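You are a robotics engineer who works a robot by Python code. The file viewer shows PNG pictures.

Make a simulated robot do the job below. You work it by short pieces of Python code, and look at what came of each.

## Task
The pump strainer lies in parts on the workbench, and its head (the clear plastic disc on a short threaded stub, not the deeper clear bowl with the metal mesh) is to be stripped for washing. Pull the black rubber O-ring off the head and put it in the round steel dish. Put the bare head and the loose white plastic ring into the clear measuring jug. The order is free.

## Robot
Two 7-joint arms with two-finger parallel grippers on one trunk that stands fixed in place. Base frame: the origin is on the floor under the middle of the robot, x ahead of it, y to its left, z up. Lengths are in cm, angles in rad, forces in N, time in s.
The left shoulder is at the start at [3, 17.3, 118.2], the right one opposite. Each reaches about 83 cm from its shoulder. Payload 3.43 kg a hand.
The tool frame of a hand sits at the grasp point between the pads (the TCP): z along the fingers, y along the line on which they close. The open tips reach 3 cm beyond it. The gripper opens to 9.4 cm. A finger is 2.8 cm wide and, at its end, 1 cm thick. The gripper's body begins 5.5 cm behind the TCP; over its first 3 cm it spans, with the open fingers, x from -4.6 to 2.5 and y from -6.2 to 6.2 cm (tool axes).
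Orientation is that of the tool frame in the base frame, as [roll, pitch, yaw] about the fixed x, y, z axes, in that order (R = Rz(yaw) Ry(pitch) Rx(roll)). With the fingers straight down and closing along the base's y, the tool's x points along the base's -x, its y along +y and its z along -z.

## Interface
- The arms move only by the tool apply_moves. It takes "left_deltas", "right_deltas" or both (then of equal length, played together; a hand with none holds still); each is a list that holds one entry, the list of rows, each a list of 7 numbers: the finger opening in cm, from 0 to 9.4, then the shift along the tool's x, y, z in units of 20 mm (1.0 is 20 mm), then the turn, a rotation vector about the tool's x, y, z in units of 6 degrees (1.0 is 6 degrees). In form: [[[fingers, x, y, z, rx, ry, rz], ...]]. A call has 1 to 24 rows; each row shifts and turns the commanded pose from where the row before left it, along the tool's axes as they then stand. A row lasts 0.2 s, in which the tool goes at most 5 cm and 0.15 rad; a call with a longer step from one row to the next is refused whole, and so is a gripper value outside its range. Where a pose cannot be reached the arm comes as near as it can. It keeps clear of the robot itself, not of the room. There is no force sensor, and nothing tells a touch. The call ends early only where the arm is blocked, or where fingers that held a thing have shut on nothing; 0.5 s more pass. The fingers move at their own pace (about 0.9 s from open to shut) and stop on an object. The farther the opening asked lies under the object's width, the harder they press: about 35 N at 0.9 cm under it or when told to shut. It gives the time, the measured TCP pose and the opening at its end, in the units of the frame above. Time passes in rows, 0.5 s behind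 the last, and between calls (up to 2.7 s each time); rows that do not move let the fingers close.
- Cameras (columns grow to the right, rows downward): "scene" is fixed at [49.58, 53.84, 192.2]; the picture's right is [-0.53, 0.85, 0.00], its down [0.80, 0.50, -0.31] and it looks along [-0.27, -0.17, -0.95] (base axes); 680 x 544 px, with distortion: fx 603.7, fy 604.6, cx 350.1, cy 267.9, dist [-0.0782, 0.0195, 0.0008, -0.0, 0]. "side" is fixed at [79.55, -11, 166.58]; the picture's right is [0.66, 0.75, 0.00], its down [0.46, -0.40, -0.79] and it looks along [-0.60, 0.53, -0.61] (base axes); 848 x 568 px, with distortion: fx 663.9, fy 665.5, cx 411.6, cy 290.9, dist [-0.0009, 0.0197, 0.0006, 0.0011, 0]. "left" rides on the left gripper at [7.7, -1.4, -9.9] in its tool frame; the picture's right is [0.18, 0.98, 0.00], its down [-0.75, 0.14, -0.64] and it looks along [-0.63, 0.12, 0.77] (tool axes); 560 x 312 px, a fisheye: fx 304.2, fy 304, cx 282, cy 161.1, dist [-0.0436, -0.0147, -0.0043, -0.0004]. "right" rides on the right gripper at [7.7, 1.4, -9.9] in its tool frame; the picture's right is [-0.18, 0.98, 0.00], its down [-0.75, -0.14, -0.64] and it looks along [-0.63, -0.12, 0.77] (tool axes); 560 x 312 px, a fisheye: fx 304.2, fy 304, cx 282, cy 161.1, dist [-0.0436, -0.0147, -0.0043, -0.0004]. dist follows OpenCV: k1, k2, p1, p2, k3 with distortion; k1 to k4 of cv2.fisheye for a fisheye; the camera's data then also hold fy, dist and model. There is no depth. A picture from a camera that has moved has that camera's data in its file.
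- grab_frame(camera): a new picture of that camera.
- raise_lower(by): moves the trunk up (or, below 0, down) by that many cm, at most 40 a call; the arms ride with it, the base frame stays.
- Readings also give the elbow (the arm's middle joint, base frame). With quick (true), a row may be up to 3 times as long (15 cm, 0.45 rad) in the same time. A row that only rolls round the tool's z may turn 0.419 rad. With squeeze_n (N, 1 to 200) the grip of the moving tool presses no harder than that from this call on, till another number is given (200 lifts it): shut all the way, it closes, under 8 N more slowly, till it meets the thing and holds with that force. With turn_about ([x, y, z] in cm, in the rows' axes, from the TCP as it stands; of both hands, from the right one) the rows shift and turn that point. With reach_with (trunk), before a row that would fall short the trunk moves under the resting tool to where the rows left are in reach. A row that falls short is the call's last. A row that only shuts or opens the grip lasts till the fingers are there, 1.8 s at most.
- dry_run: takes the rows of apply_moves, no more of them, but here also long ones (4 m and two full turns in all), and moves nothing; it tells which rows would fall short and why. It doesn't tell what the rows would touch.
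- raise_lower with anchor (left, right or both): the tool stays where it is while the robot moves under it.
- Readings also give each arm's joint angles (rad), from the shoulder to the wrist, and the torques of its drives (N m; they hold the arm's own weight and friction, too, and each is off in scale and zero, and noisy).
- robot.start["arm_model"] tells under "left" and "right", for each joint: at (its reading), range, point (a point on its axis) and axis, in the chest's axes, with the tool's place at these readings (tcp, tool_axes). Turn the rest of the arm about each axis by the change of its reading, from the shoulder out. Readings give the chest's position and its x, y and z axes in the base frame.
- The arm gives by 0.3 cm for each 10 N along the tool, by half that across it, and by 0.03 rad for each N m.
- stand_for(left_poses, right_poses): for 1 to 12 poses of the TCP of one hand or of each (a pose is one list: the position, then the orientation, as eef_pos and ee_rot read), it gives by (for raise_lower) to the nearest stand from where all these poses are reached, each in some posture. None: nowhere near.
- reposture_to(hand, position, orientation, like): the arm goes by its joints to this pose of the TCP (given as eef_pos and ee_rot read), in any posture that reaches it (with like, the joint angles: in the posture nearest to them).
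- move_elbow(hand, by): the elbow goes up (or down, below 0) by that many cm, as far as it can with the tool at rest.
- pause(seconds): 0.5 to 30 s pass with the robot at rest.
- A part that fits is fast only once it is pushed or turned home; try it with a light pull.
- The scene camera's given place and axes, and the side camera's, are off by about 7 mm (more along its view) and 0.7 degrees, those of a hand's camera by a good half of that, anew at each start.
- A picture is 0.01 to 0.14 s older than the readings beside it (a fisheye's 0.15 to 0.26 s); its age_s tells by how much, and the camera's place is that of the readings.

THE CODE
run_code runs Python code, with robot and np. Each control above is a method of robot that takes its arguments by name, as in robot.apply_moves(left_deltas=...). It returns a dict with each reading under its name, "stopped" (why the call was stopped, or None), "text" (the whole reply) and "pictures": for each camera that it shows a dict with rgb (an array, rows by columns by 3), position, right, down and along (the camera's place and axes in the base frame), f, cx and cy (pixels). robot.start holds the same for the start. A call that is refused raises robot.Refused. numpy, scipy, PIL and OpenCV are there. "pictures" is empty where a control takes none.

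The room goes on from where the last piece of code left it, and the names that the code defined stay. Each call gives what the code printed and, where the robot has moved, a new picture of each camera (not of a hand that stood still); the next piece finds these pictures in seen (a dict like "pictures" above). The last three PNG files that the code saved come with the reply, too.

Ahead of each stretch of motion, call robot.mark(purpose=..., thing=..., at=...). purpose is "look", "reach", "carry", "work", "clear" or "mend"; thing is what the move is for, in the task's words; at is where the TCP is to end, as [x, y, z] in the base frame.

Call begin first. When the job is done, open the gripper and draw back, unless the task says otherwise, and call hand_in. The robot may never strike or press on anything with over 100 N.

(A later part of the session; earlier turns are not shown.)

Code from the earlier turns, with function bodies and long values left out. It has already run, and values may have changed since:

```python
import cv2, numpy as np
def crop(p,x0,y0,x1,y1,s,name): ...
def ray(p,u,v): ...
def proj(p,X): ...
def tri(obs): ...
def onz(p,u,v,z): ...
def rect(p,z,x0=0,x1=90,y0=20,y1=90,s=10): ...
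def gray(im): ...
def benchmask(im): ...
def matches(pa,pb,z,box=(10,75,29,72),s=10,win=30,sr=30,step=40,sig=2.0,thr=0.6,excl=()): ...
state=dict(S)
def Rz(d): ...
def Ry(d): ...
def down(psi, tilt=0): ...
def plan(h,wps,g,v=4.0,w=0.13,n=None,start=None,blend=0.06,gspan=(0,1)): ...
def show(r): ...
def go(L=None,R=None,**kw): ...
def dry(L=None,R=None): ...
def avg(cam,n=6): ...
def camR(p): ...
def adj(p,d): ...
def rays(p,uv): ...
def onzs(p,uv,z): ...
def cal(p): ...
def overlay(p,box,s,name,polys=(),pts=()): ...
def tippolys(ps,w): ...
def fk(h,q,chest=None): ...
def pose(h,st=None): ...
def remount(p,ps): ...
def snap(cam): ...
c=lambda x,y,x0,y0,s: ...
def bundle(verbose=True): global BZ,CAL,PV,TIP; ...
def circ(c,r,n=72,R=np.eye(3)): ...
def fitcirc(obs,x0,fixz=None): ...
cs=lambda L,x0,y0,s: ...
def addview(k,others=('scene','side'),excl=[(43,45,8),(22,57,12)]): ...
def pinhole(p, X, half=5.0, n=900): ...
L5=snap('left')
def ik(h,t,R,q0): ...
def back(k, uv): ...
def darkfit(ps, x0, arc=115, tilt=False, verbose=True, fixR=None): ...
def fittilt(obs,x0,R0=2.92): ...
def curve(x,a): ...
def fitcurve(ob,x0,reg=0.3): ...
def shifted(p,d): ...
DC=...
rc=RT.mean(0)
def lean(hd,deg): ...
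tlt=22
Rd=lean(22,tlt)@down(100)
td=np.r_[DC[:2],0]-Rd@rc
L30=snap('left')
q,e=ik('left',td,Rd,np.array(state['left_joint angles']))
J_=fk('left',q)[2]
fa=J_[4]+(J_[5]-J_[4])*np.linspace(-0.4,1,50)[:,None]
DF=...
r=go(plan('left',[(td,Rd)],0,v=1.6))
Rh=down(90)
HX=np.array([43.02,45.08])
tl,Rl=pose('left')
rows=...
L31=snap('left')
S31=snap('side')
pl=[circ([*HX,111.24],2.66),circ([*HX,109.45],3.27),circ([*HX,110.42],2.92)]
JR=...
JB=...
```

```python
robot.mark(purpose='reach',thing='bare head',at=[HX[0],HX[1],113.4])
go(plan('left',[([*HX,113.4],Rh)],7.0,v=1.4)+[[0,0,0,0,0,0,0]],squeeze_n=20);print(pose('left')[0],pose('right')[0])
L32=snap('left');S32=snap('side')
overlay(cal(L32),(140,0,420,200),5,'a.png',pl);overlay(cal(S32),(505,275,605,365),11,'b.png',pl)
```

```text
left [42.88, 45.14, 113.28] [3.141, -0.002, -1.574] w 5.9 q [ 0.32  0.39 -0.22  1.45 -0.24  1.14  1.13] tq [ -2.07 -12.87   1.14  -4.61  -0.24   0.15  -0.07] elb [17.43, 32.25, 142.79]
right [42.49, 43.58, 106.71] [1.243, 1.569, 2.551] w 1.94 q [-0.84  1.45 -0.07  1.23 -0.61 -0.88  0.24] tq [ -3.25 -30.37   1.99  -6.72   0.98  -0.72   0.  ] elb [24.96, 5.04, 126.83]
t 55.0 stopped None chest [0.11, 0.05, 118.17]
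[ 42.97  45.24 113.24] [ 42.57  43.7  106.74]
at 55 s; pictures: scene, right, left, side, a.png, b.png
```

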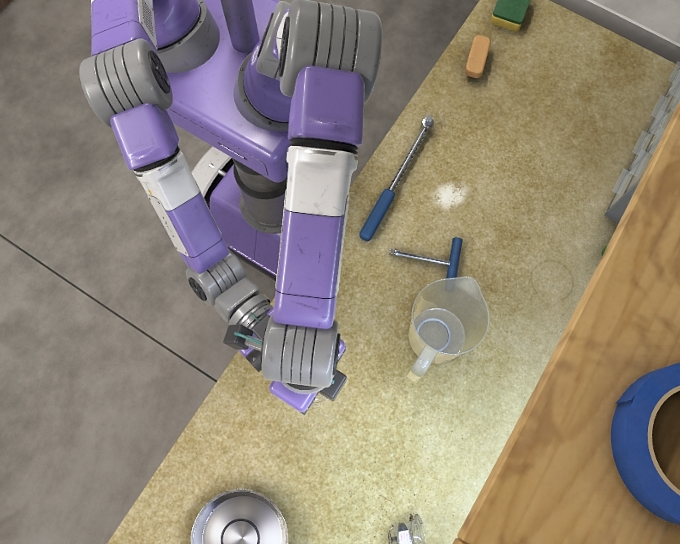

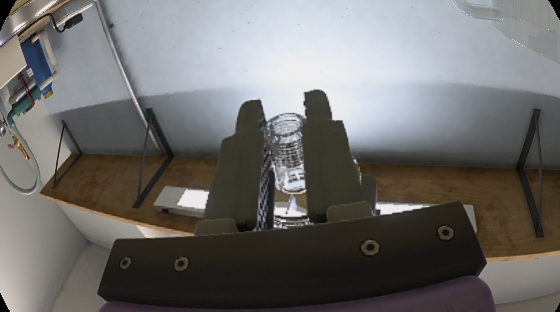

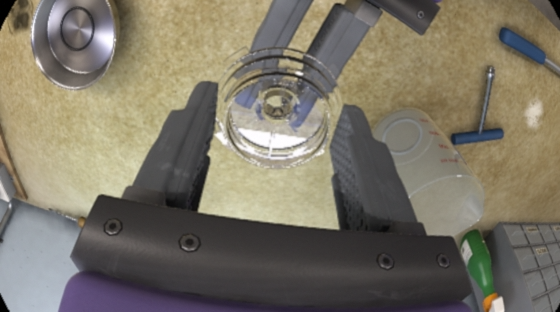

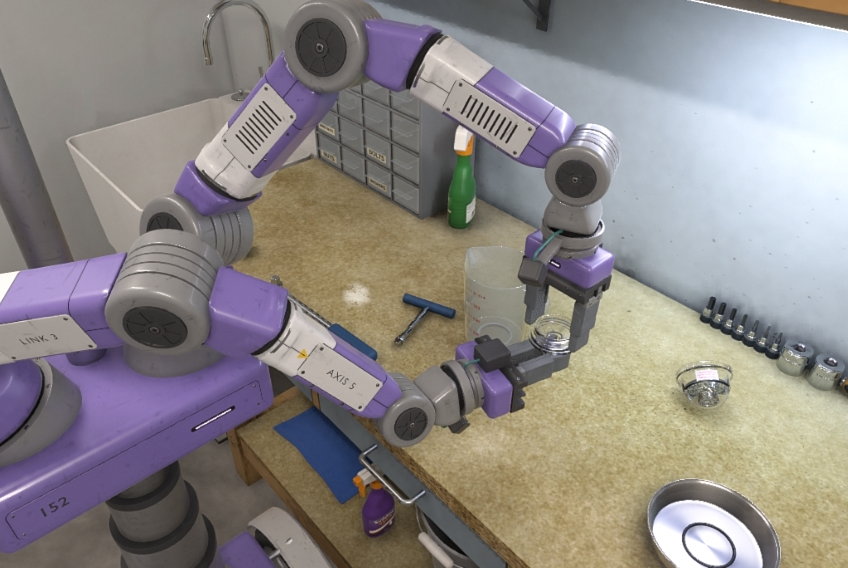

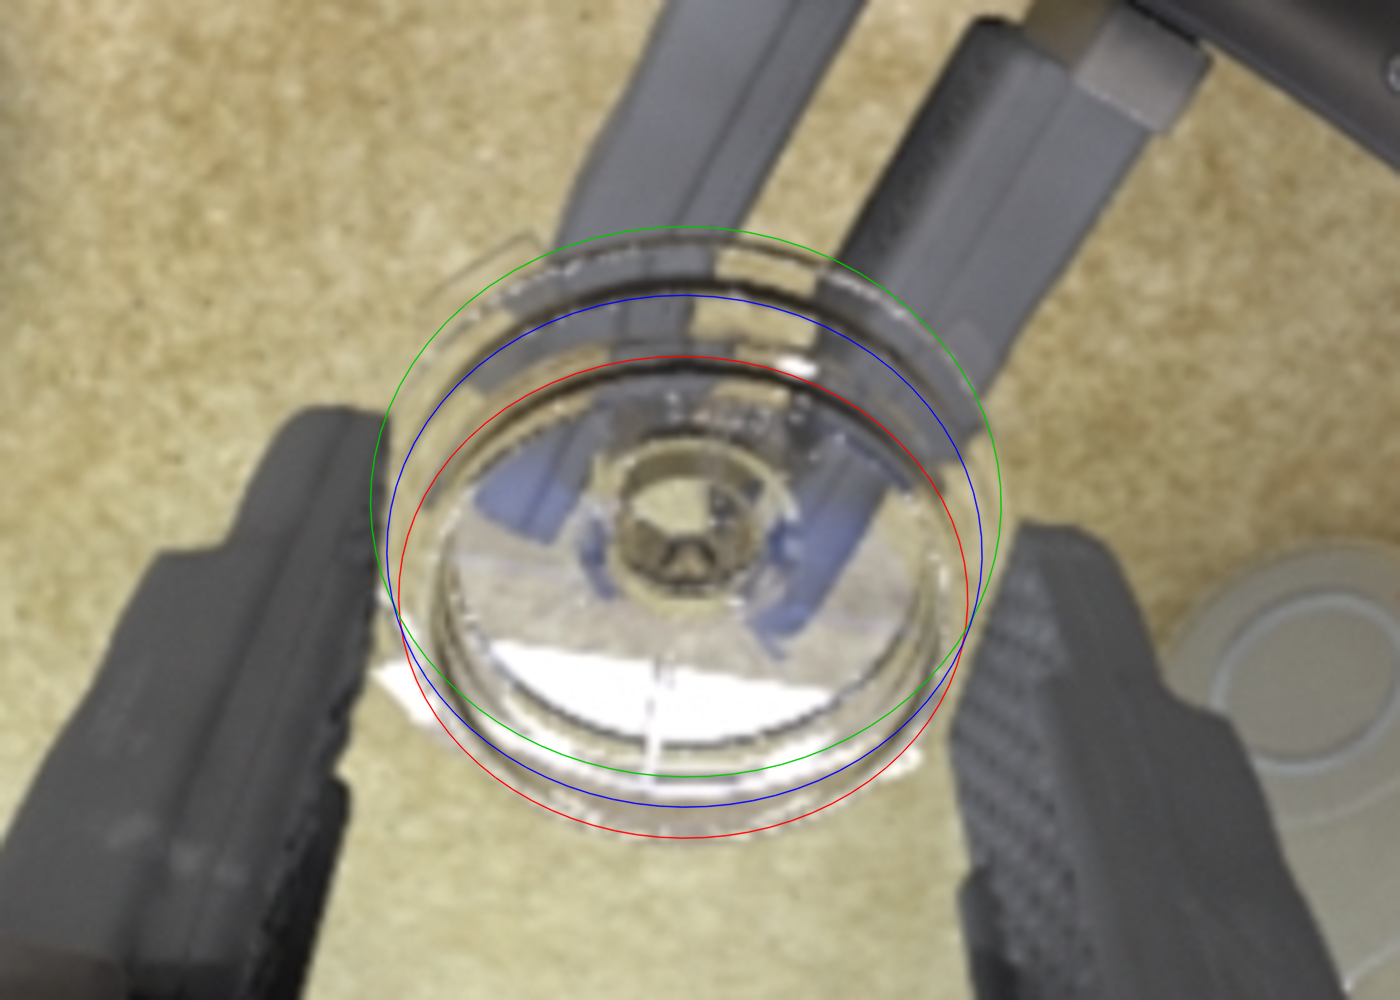

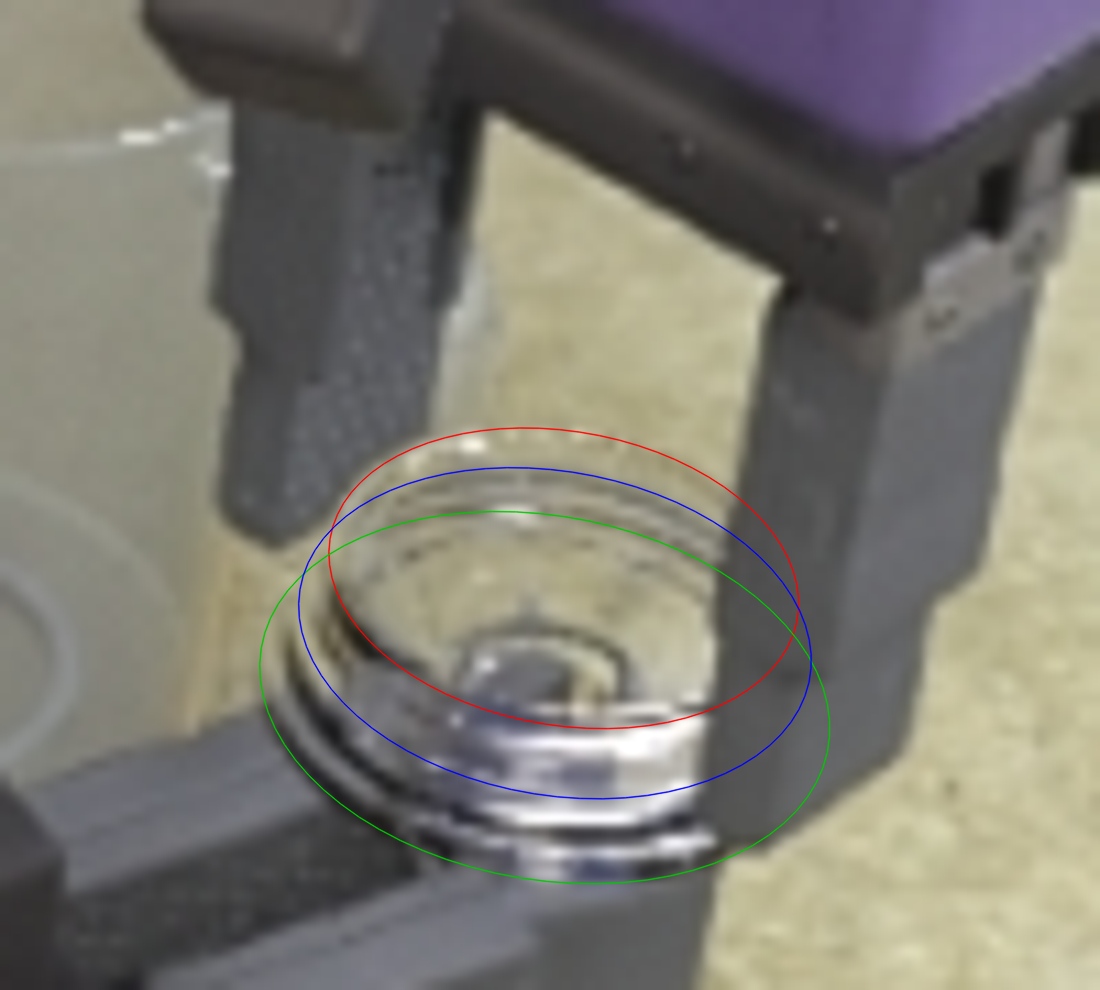

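```python
robot.mark(purpose='mend',thing='bare head',at=[HX[0],HX[1],113.56])
go([[6.3,0,0,0,0,0,0],[6.3,0.04,-0.04,-0.16,0,0,0],[6.3,0,0,0,0,0,0],[0,0,0,0,0,0,0]],squeeze_n=20);print(pose('left')[0],pose('right')[0])
L33=snap('left');S33=snap('side')
overlay(cal(L33),(140,0,420,200),5,'a.png',pl)
```

```text
left [42.89, 45.08, 113.6] [-3.14, 0.0, -1.572] w 4.95 q [ 0.32  0.39 -0.22  1.45 -0.24  1.15  1.14] tq [ -2.9  -12.27   1.7   -4.7    0.     0.03  -0.08] elb [17.43, 32.31, 143.16]
right [42.52, 43.56, 106.71] [1.279, 1.566, 2.587] w 1.94 q [-0.84  1.45 -0.07  1.23 -0.61 -0.88  0.24] tq [ -4.4  -30.11   3.1   -6.01   0.56  -0.81  -0.05] elb [24.96, 5.04, 126.83]
t 57.6 stopped None chest [0.11, 0.05, 118.17]
[ 43.    45.18 113.58] [ 42.68  43.62 106.71]
at 58 s; pictures: scene, left, side, a.png
```

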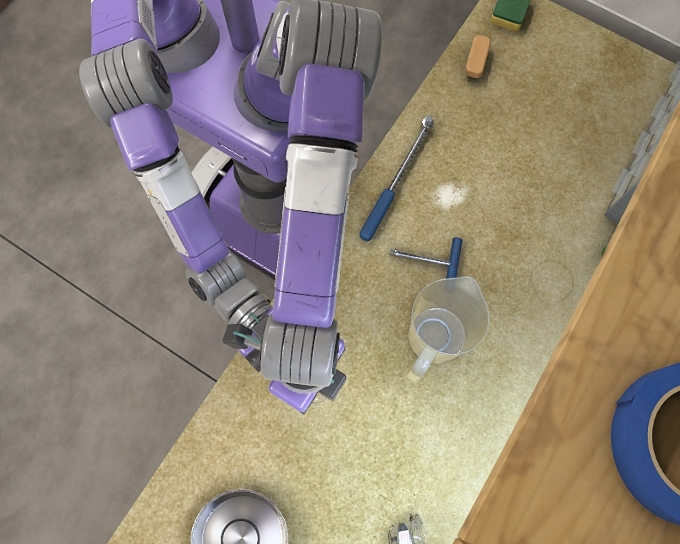

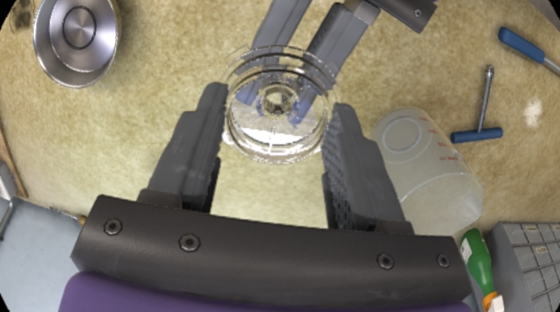

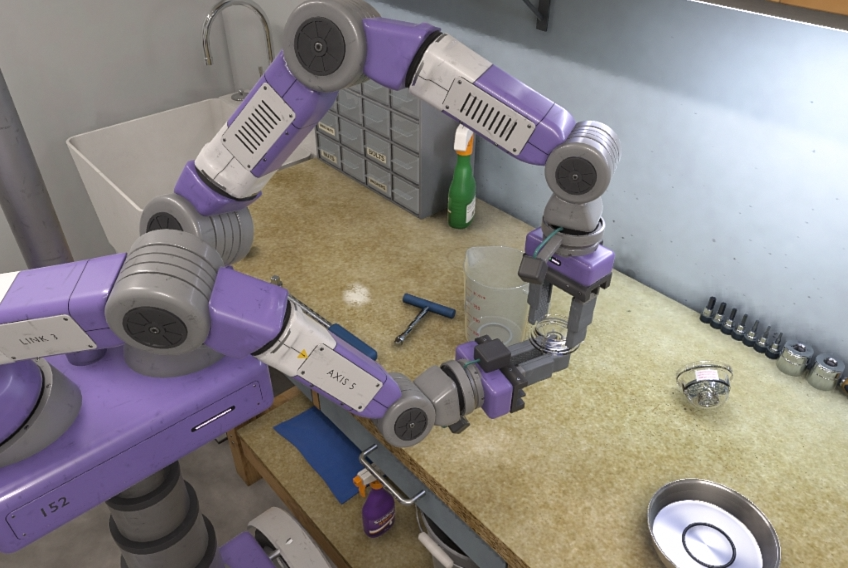

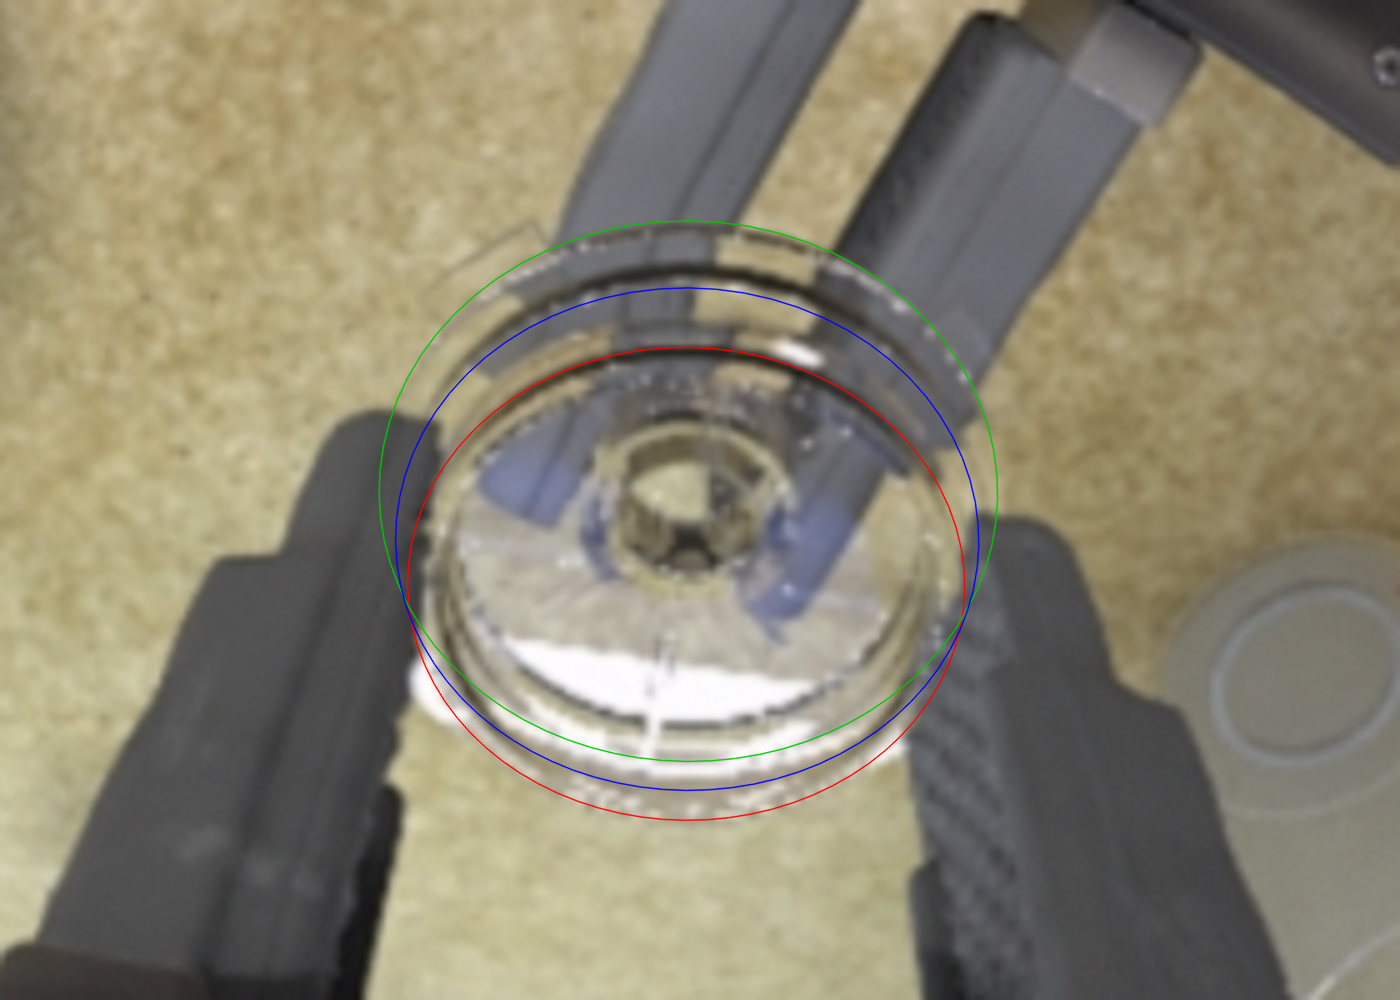

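```python
tr,Rr_=pose('right')
robot.mark(purpose='clear',thing='bare head',at=[float(v) for v in tr-14*Rr_[:,2]])
go(R=[[3.8,0,0,0,0,0,0]]);print(pose('left')[0])
L34=snap('left');R34=snap('right')
overlay(cal(L34),(140,0,420,200),5,'a.png',pl);overlay(cal(R34),(140,40,420,240),4,'b.png',pl)
```

```text
left [42.9, 45.09, 113.6] [-3.14, 0.0, -1.572] w 4.95 q [ 0.32  0.39 -0.22  1.45 -0.24  1.15  1.14] tq [ -2.93 -12.88   1.69  -4.43  -0.03  -0.04  -0.05] elb [17.43, 32.31, 143.16]
right [42.48, 43.57, 106.51] [1.334, 1.567, 2.638] w 3.84 q [-0.84  1.46 -0.07  1.23 -0.61 -0.88  0.24] tq [ -3.92 -29.88   3.01  -6.2    0.5   -0.89  -0.09] elb [24.88, 5.06, 126.77]
t 59.0 stopped None chest [0.11, 0.05, 118.17]
[ 43.    45.18 113.58]
at 59 s; pictures: scene, right, side, a.png, b.png
```

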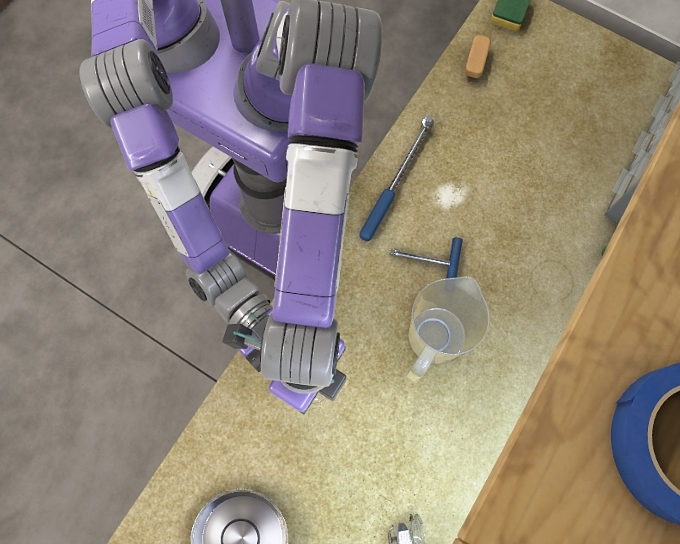

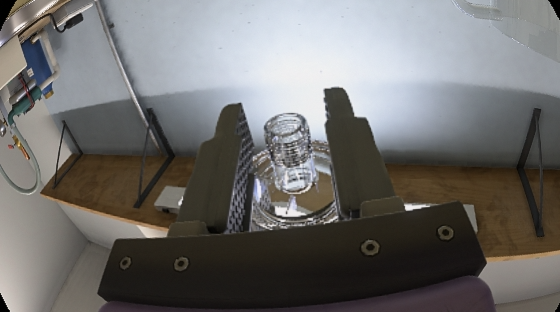

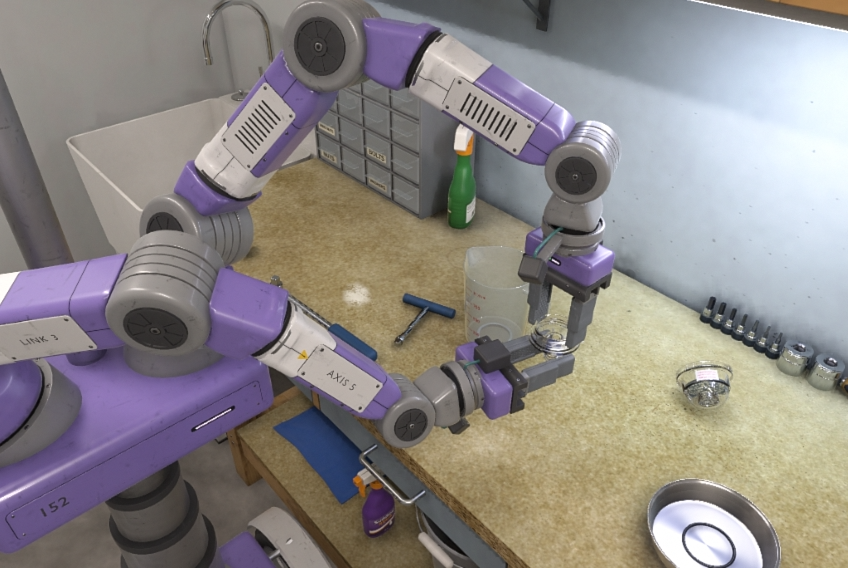

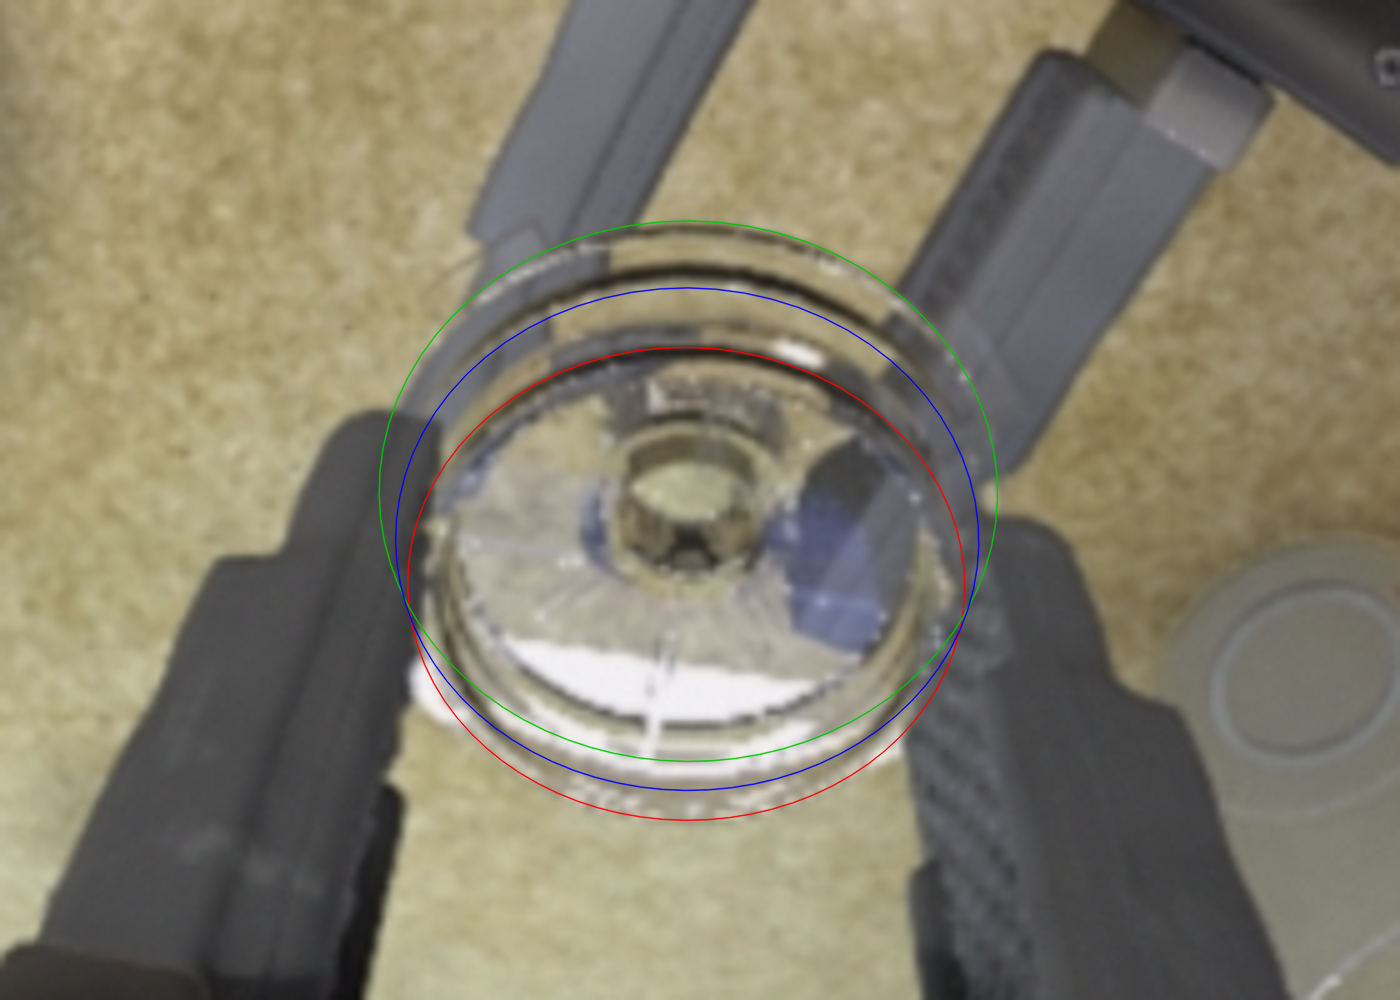

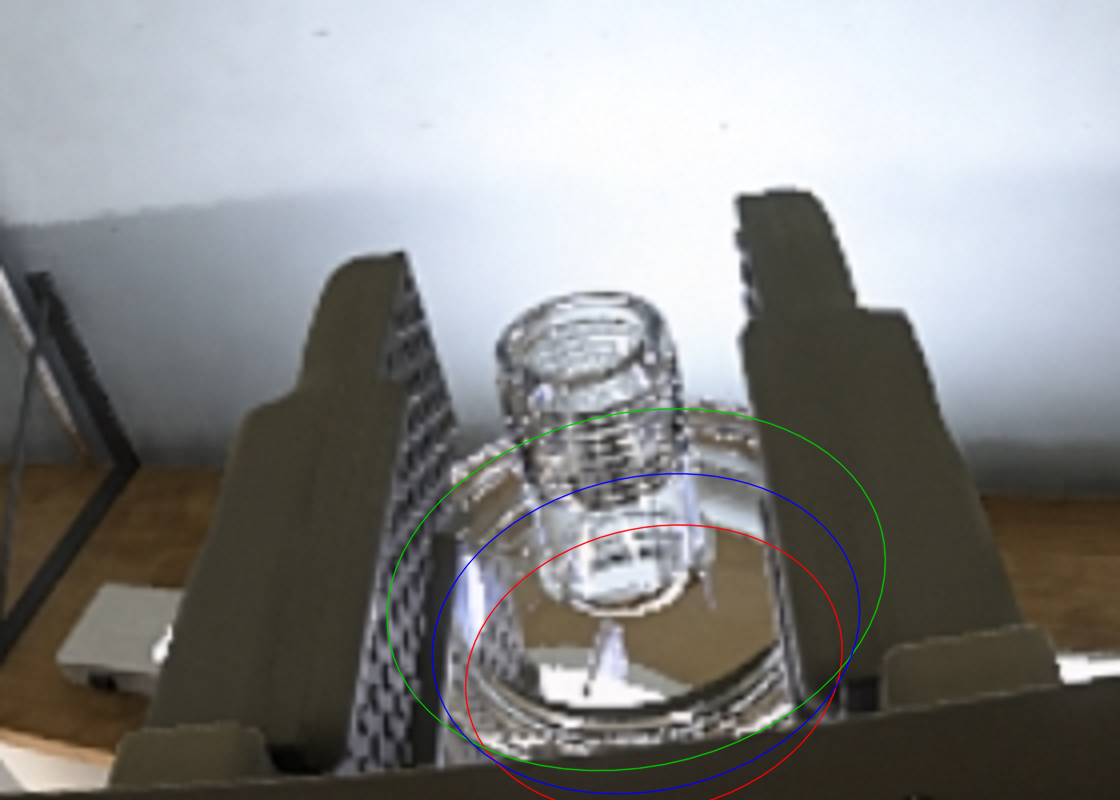

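```python
J=np.array([23.14,56.98])
tr,Rr_=pose('right');tl,Rl=pose('left')
rowsR=plan('right',[(tr-16*Rr_[:,2],Rr_)],(3.8,9.4),v=3.0,gspan=(0.25,0.9))
rowsL=[[0,0,0,0,0,0,0]]*2+plan('left',[([34,51,115.3],Rh),([*J,114.2],Rh)],0,v=3.0,blend=0.12)
rowsR+=[[9.4,0,0,0,0,0,0]]*(len(rowsL)-len(rowsR))
d=robot.dry_run(left_deltas=[rowsL],right_deltas=[rowsR]);print(d['text'],len(rowsL))
if d['text'].startswith('every row is in reach'):
    robot.mark(purpose='carry',thing='bare head',at=[J[0],J[1],99.9])
    go(rowsL,rowsR);print(pose('left')[0])
    L35=snap('left');S35=snap('side')
    overlay(cal(L35),(0,0,560,312),3,'a.png',[circ(JR[:3],JR[3]),circ(JB[:3],JB[3])])
```

```text
every row is in reach 12
left [23.05, 57.07, 114.39] [-3.14, 0.0, -1.572] w 4.95 q [ 0.65  0.13 -0.39  1.64 -0.14  1.08  0.58] tq [ -1.47 -10.72   0.8   -4.43  -0.06  -0.08  -0.05] elb [7.96, 33.19, 145.75]
right [38.38, 28.26, 106.39] [1.595, 1.569, 2.899] w 9.43 q [-0.73  1.17 -0.15  1.93 -0.66 -1.27  0.05] tq [ -4.03 -24.24   2.59  -3.46   0.25  -0.9    0.03] elb [26.61, -1.56, 133.95]
t 61.9 stopped None chest [0.11, 0.05, 118.15]
[ 23.18  57.02 114.48]
at 62 s; pictures: scene, right, left, side, a.png
```

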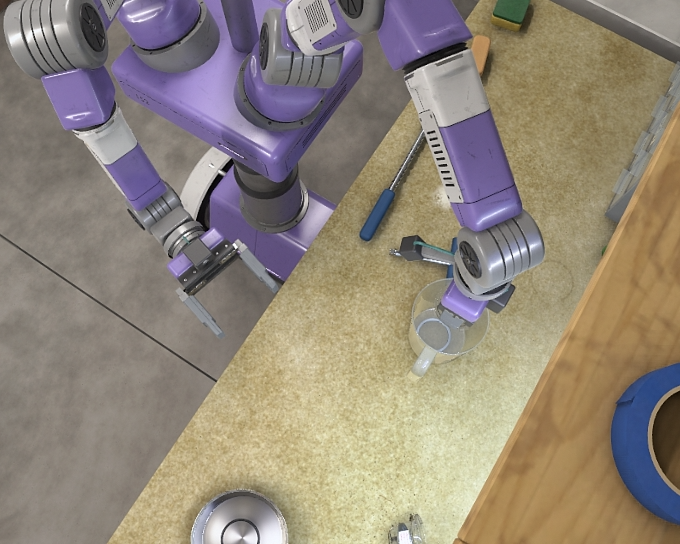

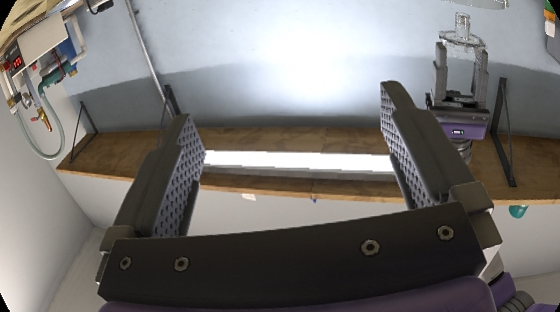

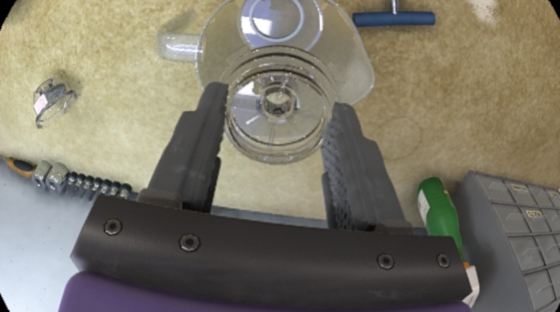

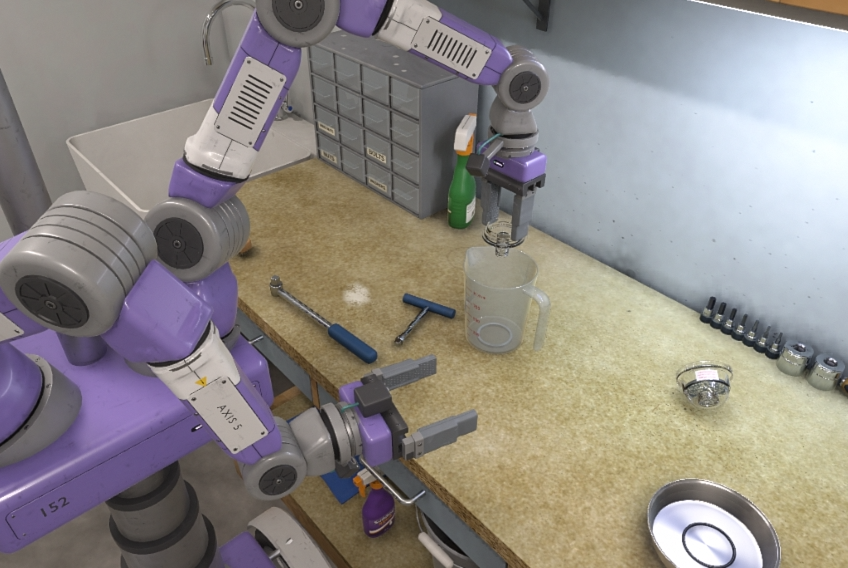

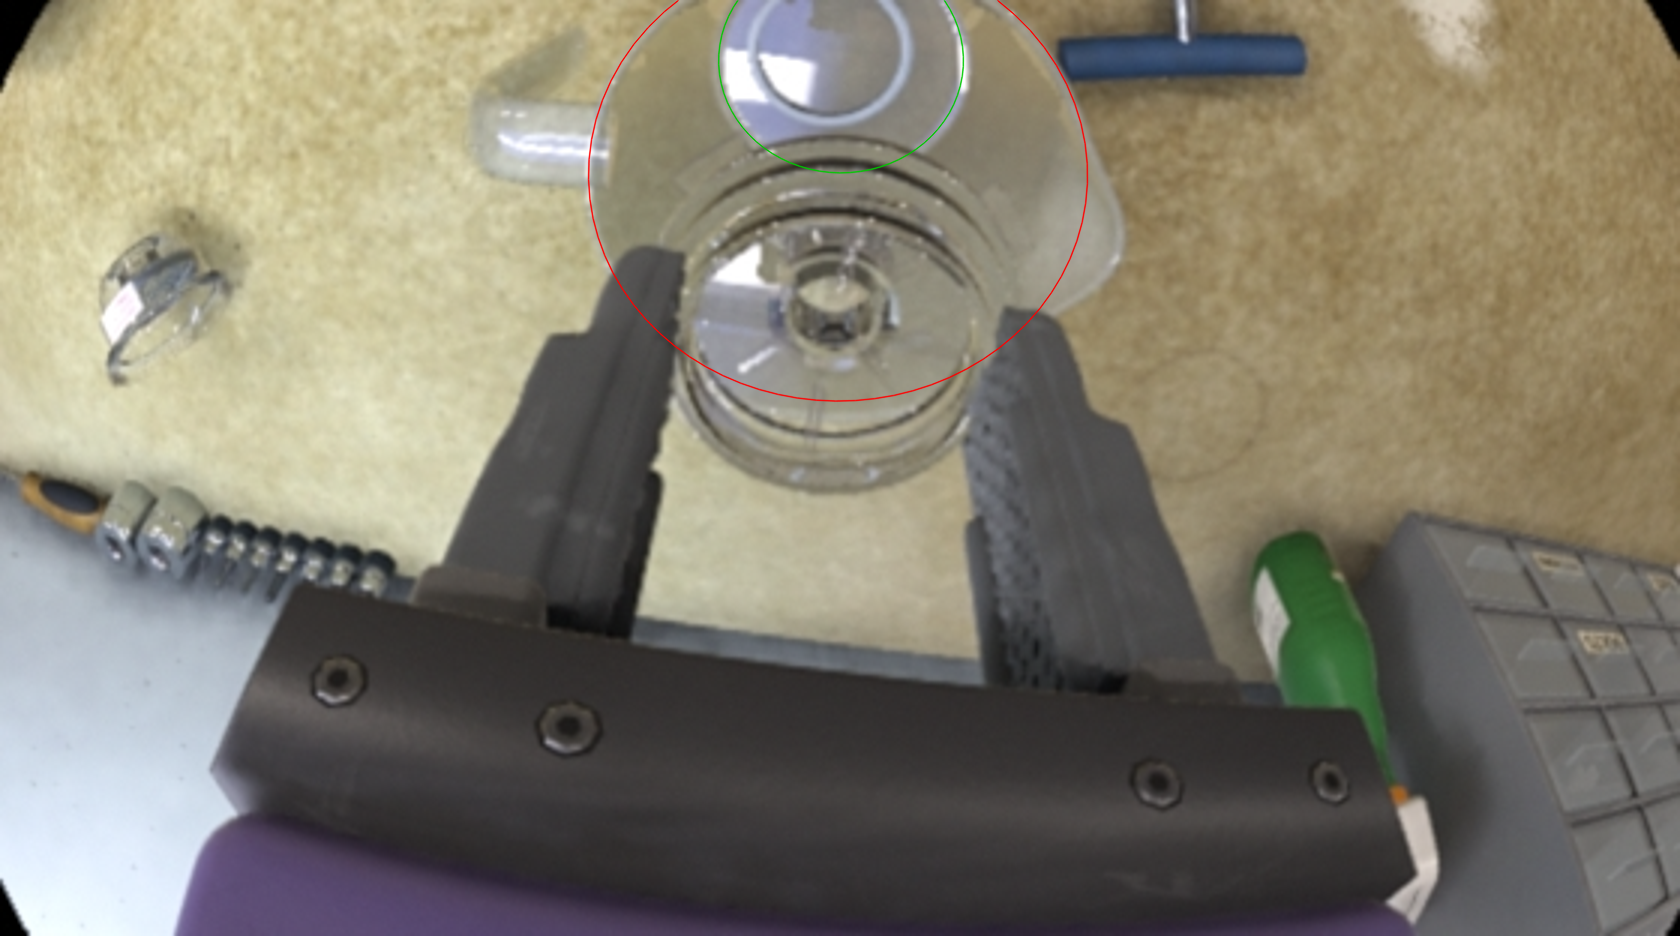

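```python
robot.mark(purpose='carry',thing='bare head',at=[23.08,56.98,99.85])
r=go(plan('left',[([23.08,56.98,99.85],Rh)],0,v=2.2));print(pose('left')[0])
L36=snap('left')
if r['stopped'] is None and np.linalg.norm(pose('left')[0]-[23.08,56.98,99.85])<0.6:
    robot.mark(purpose='clear',thing='bare head',at=[23.08,56.98,99.85])
    go([[5.8,0,0,0,0,0,0]])
crop(L36,0,0,560,312,2,'a.png')
```

```text
left [22.75, 56.69, 99.57] [-3.14, 0.0, -1.572] w 4.95 q [ 0.76  0.38 -0.39  1.8  -0.02  0.67  0.48] tq [ -2.05 -13.51   0.15  -3.44  -0.02   0.02  -0.03] elb [12.88, 37.94, 141.06]
right [38.39, 28.25, 106.39] [1.623, 1.568, 2.928] w 9.43 q [-0.73  1.17 -0.15  1.93 -0.66 -1.27  0.05] tq [ -3.75 -23.86   2.24  -3.59   0.2   -0.86  -0.06] elb [26.61, -1.56, 133.95]
t 64.2 stopped None chest [0.11, 0.05, 118.15]
[22.96 56.72 99.71]
left [22.75, 56.68, 99.58] [-3.14, 0.0, -1.572] w 5.77 q [ 0.76  0.38 -0.39  1.8  -0.02  0.68  0.48] tq [ -2.04 -12.8    0.15  -3.58  -0.03  -0.03  -0.03] elb [12.88, 37.94, 141.06]
right [38.38, 28.25, 106.39] [1.64, 1.569, 2.945] w 9.43 q [-0.73  1.17 -0.15  1.93 -0.66 -1.27  0.05] tq [ -3.97 -23.99   2.77  -3.4    0.14  -0.8   -0.03] elb [26.48, -1.41, 133.73]
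t 64.9 stopped None chest [0.11, 0.05, 118.15]
at 65 s; pictures: scene, left, side, a.png
```

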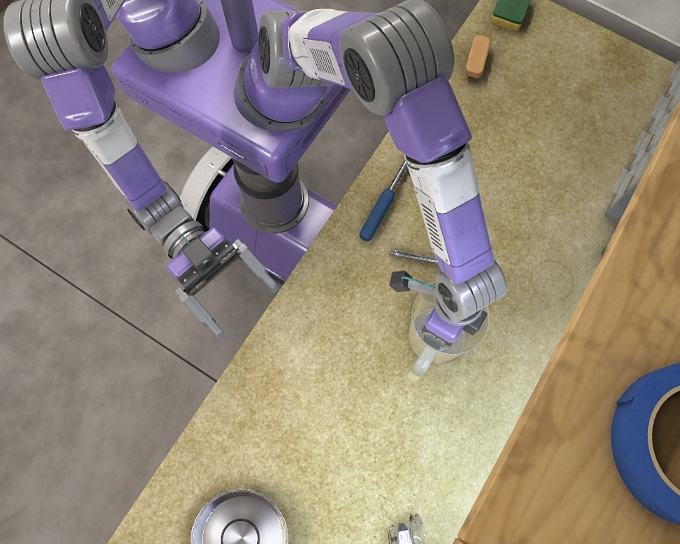

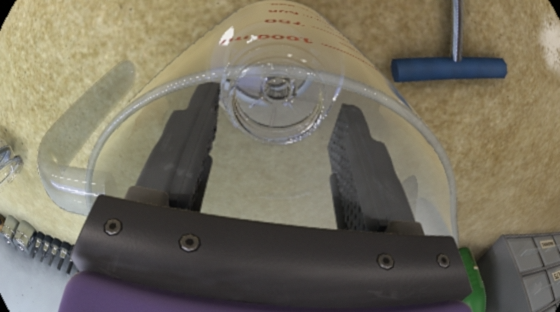

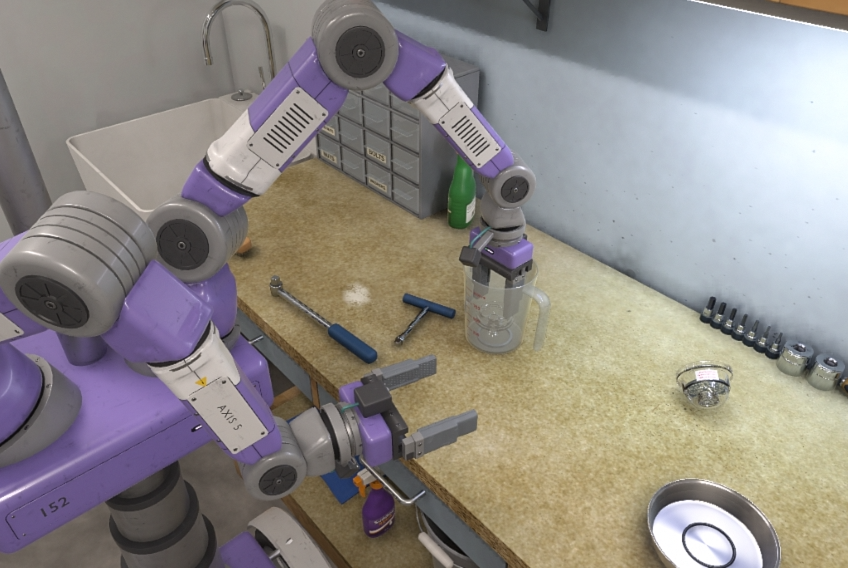

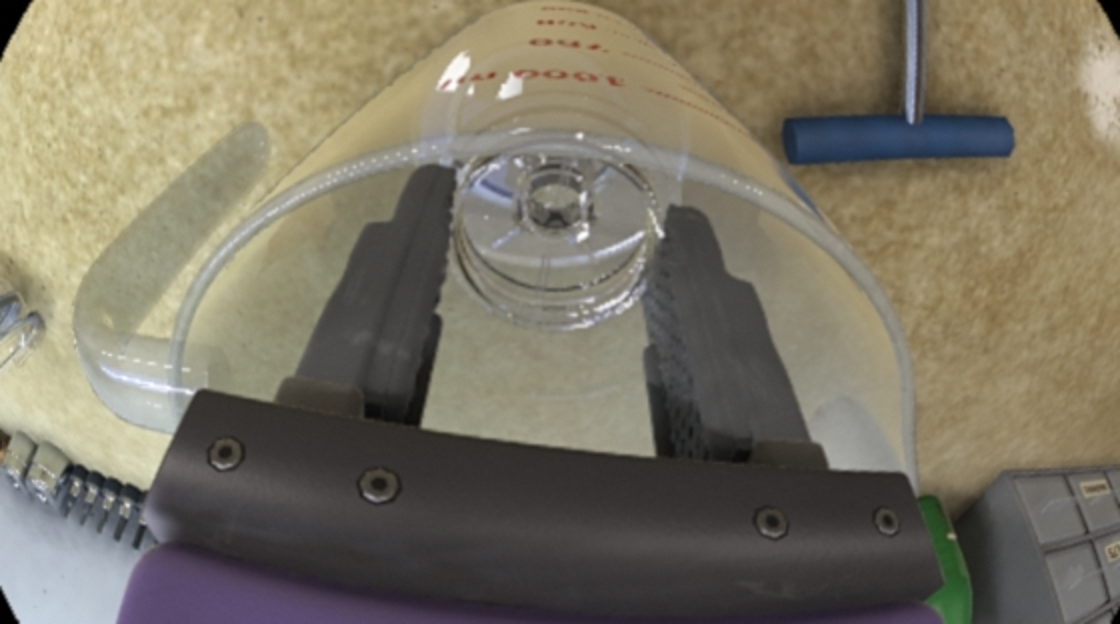

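```python
tl,Rl=pose('left')
robot.mark(purpose='clear',thing='bare head',at=[23,45,120])
rows=plan('left',[([23.1,56.95,113],Rl),([23,45,120],Rl)],(5.8,9.4),v=3.0,gspan=(0.5,0.95),blend=0.05)
go(rows)
Lf=snap('left');Sf=snap('side');Cf=snap('scene')
crop(Sf,440,230,848,568,3,'a.png');crop(Cf,170,250,510,544,3,'b.png');crop(Lf,170,0,400,170,5,'c.png')
```

```text
left [23.08, 44.89, 120.03] [3.14, 0.006, -1.572] w 9.39 q [ 0.46 -0.2  -0.23  1.95 -0.35  1.18  0.98] tq [-0.97 -5.61  2.01 -4.41  0.05  0.05 -0.06] elb [-0.12, 27.98, 148.74]
right [38.38, 28.25, 106.39] [1.623, 1.568, 2.927] w 9.43 q [-0.73  1.17 -0.15  1.93 -0.66 -1.27  0.05] tq [ -3.46 -24.54   2.54  -3.3    0.27  -0.87  -0.08] elb [26.48, -1.41, 133.73]
t 67.6 stopped None chest [0.11, 0.05, 118.15]
at 68 s; pictures: scene, left, side, a.png, b.png, c.png
```

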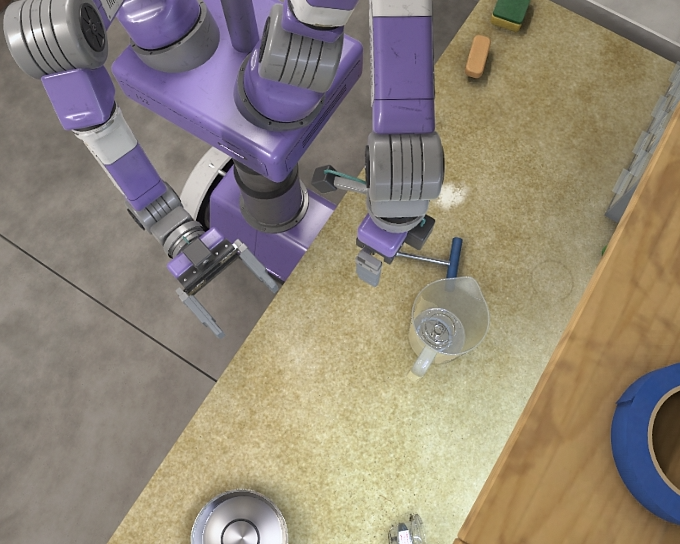

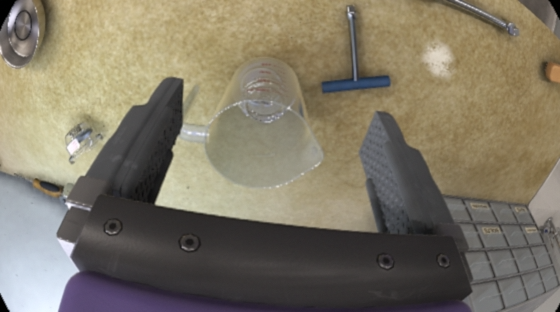

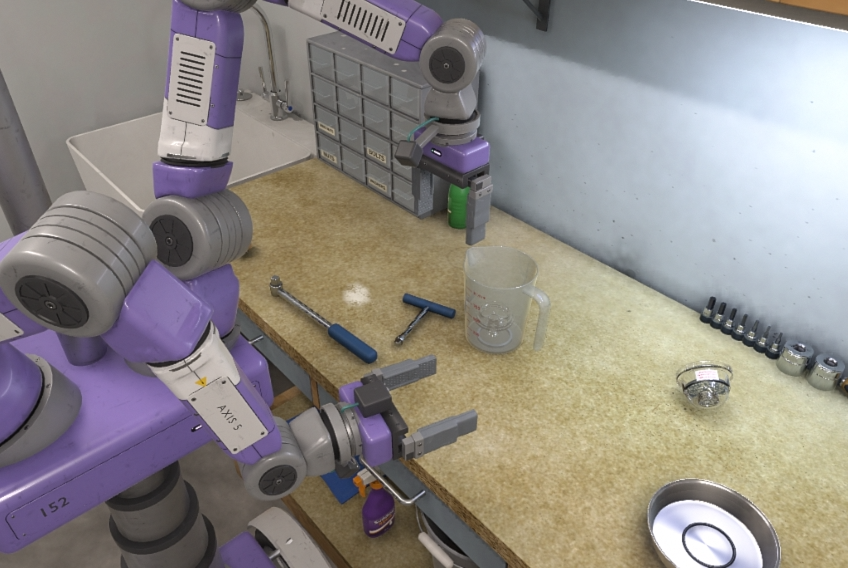

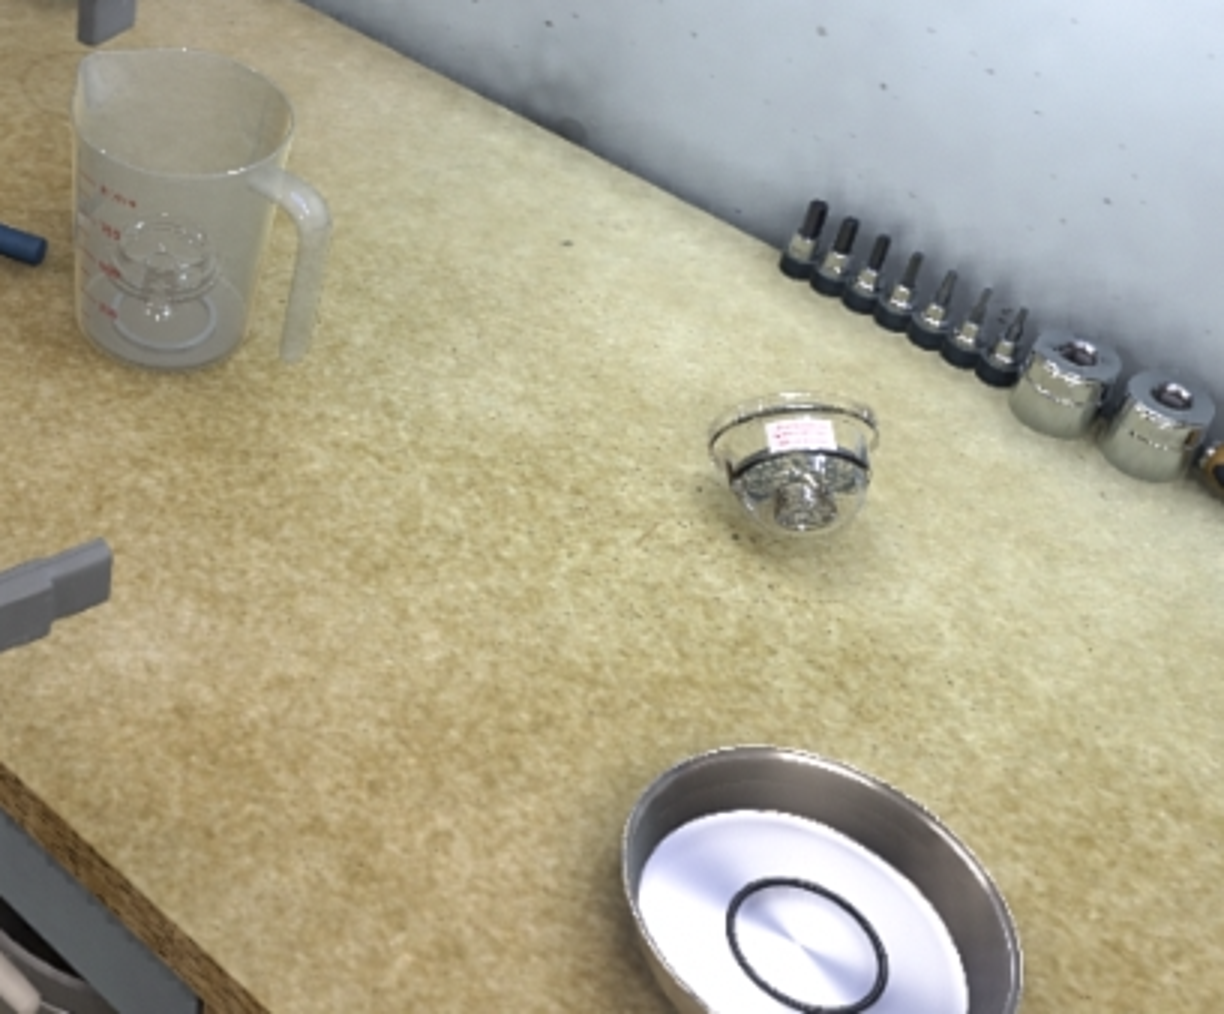

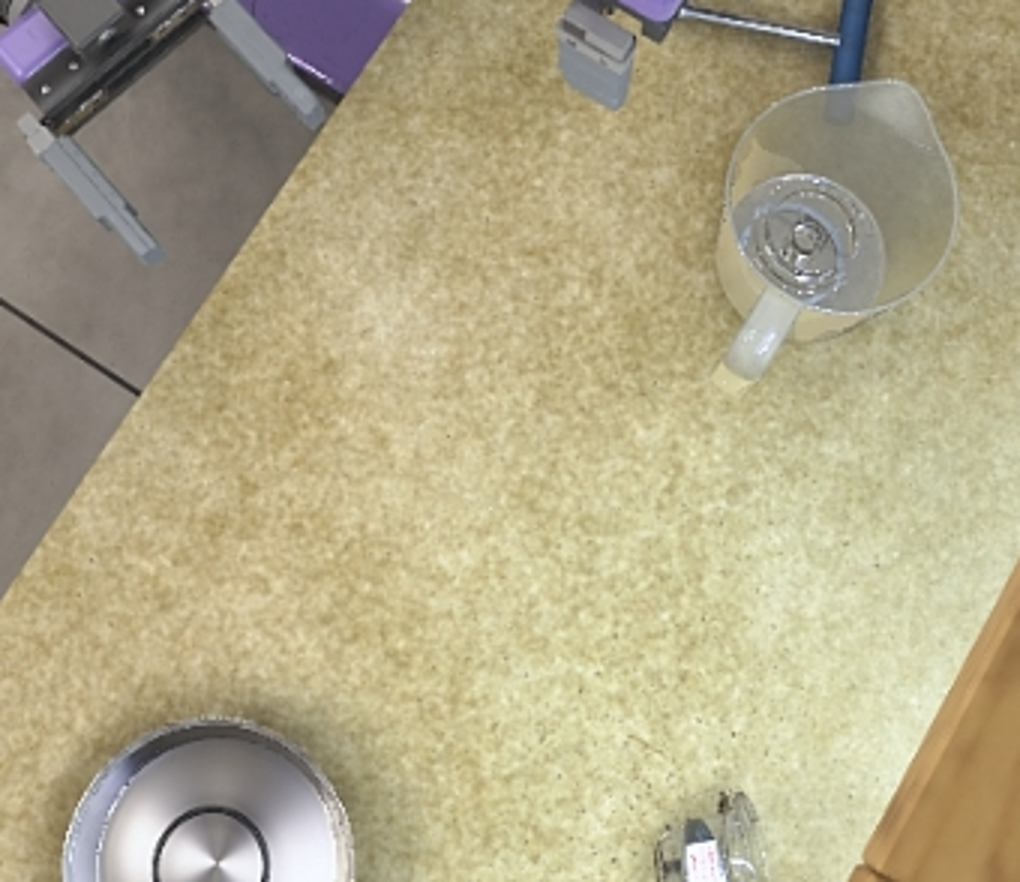

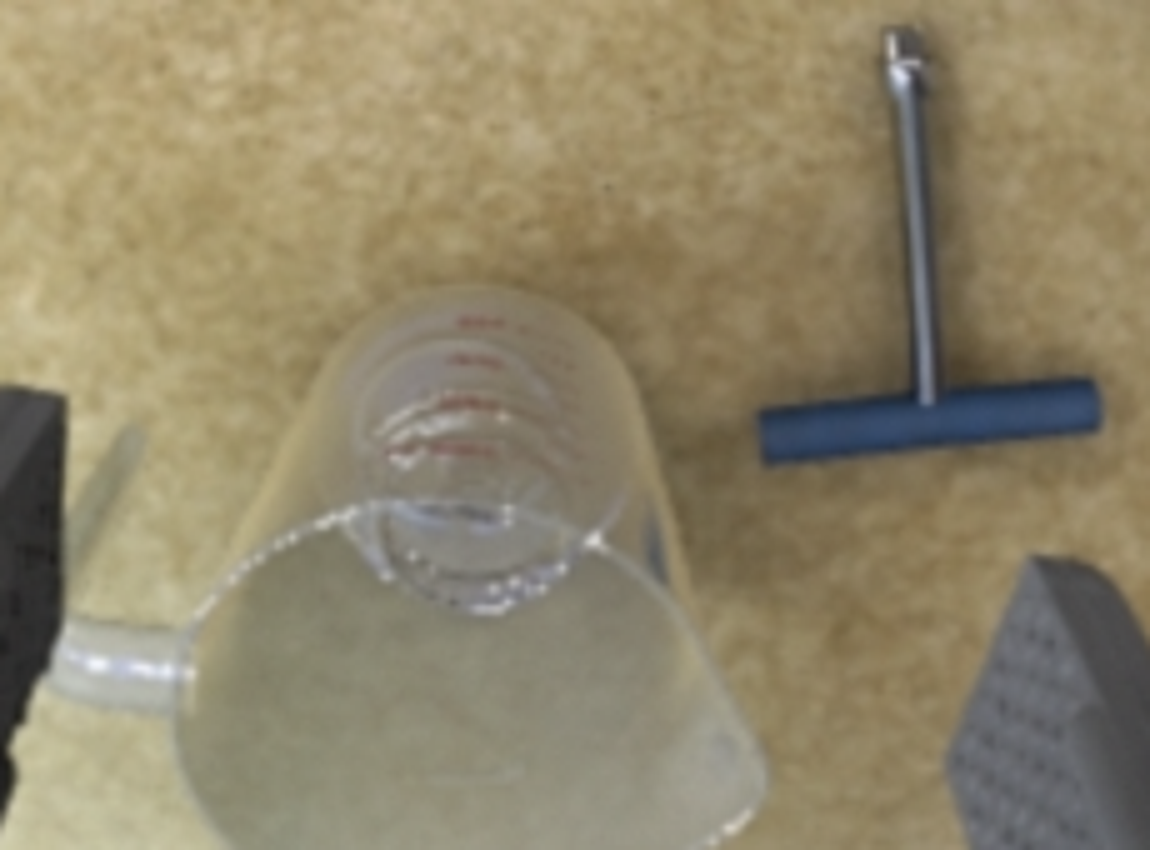

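Request:
hand_in()

```text
Handed in.
```

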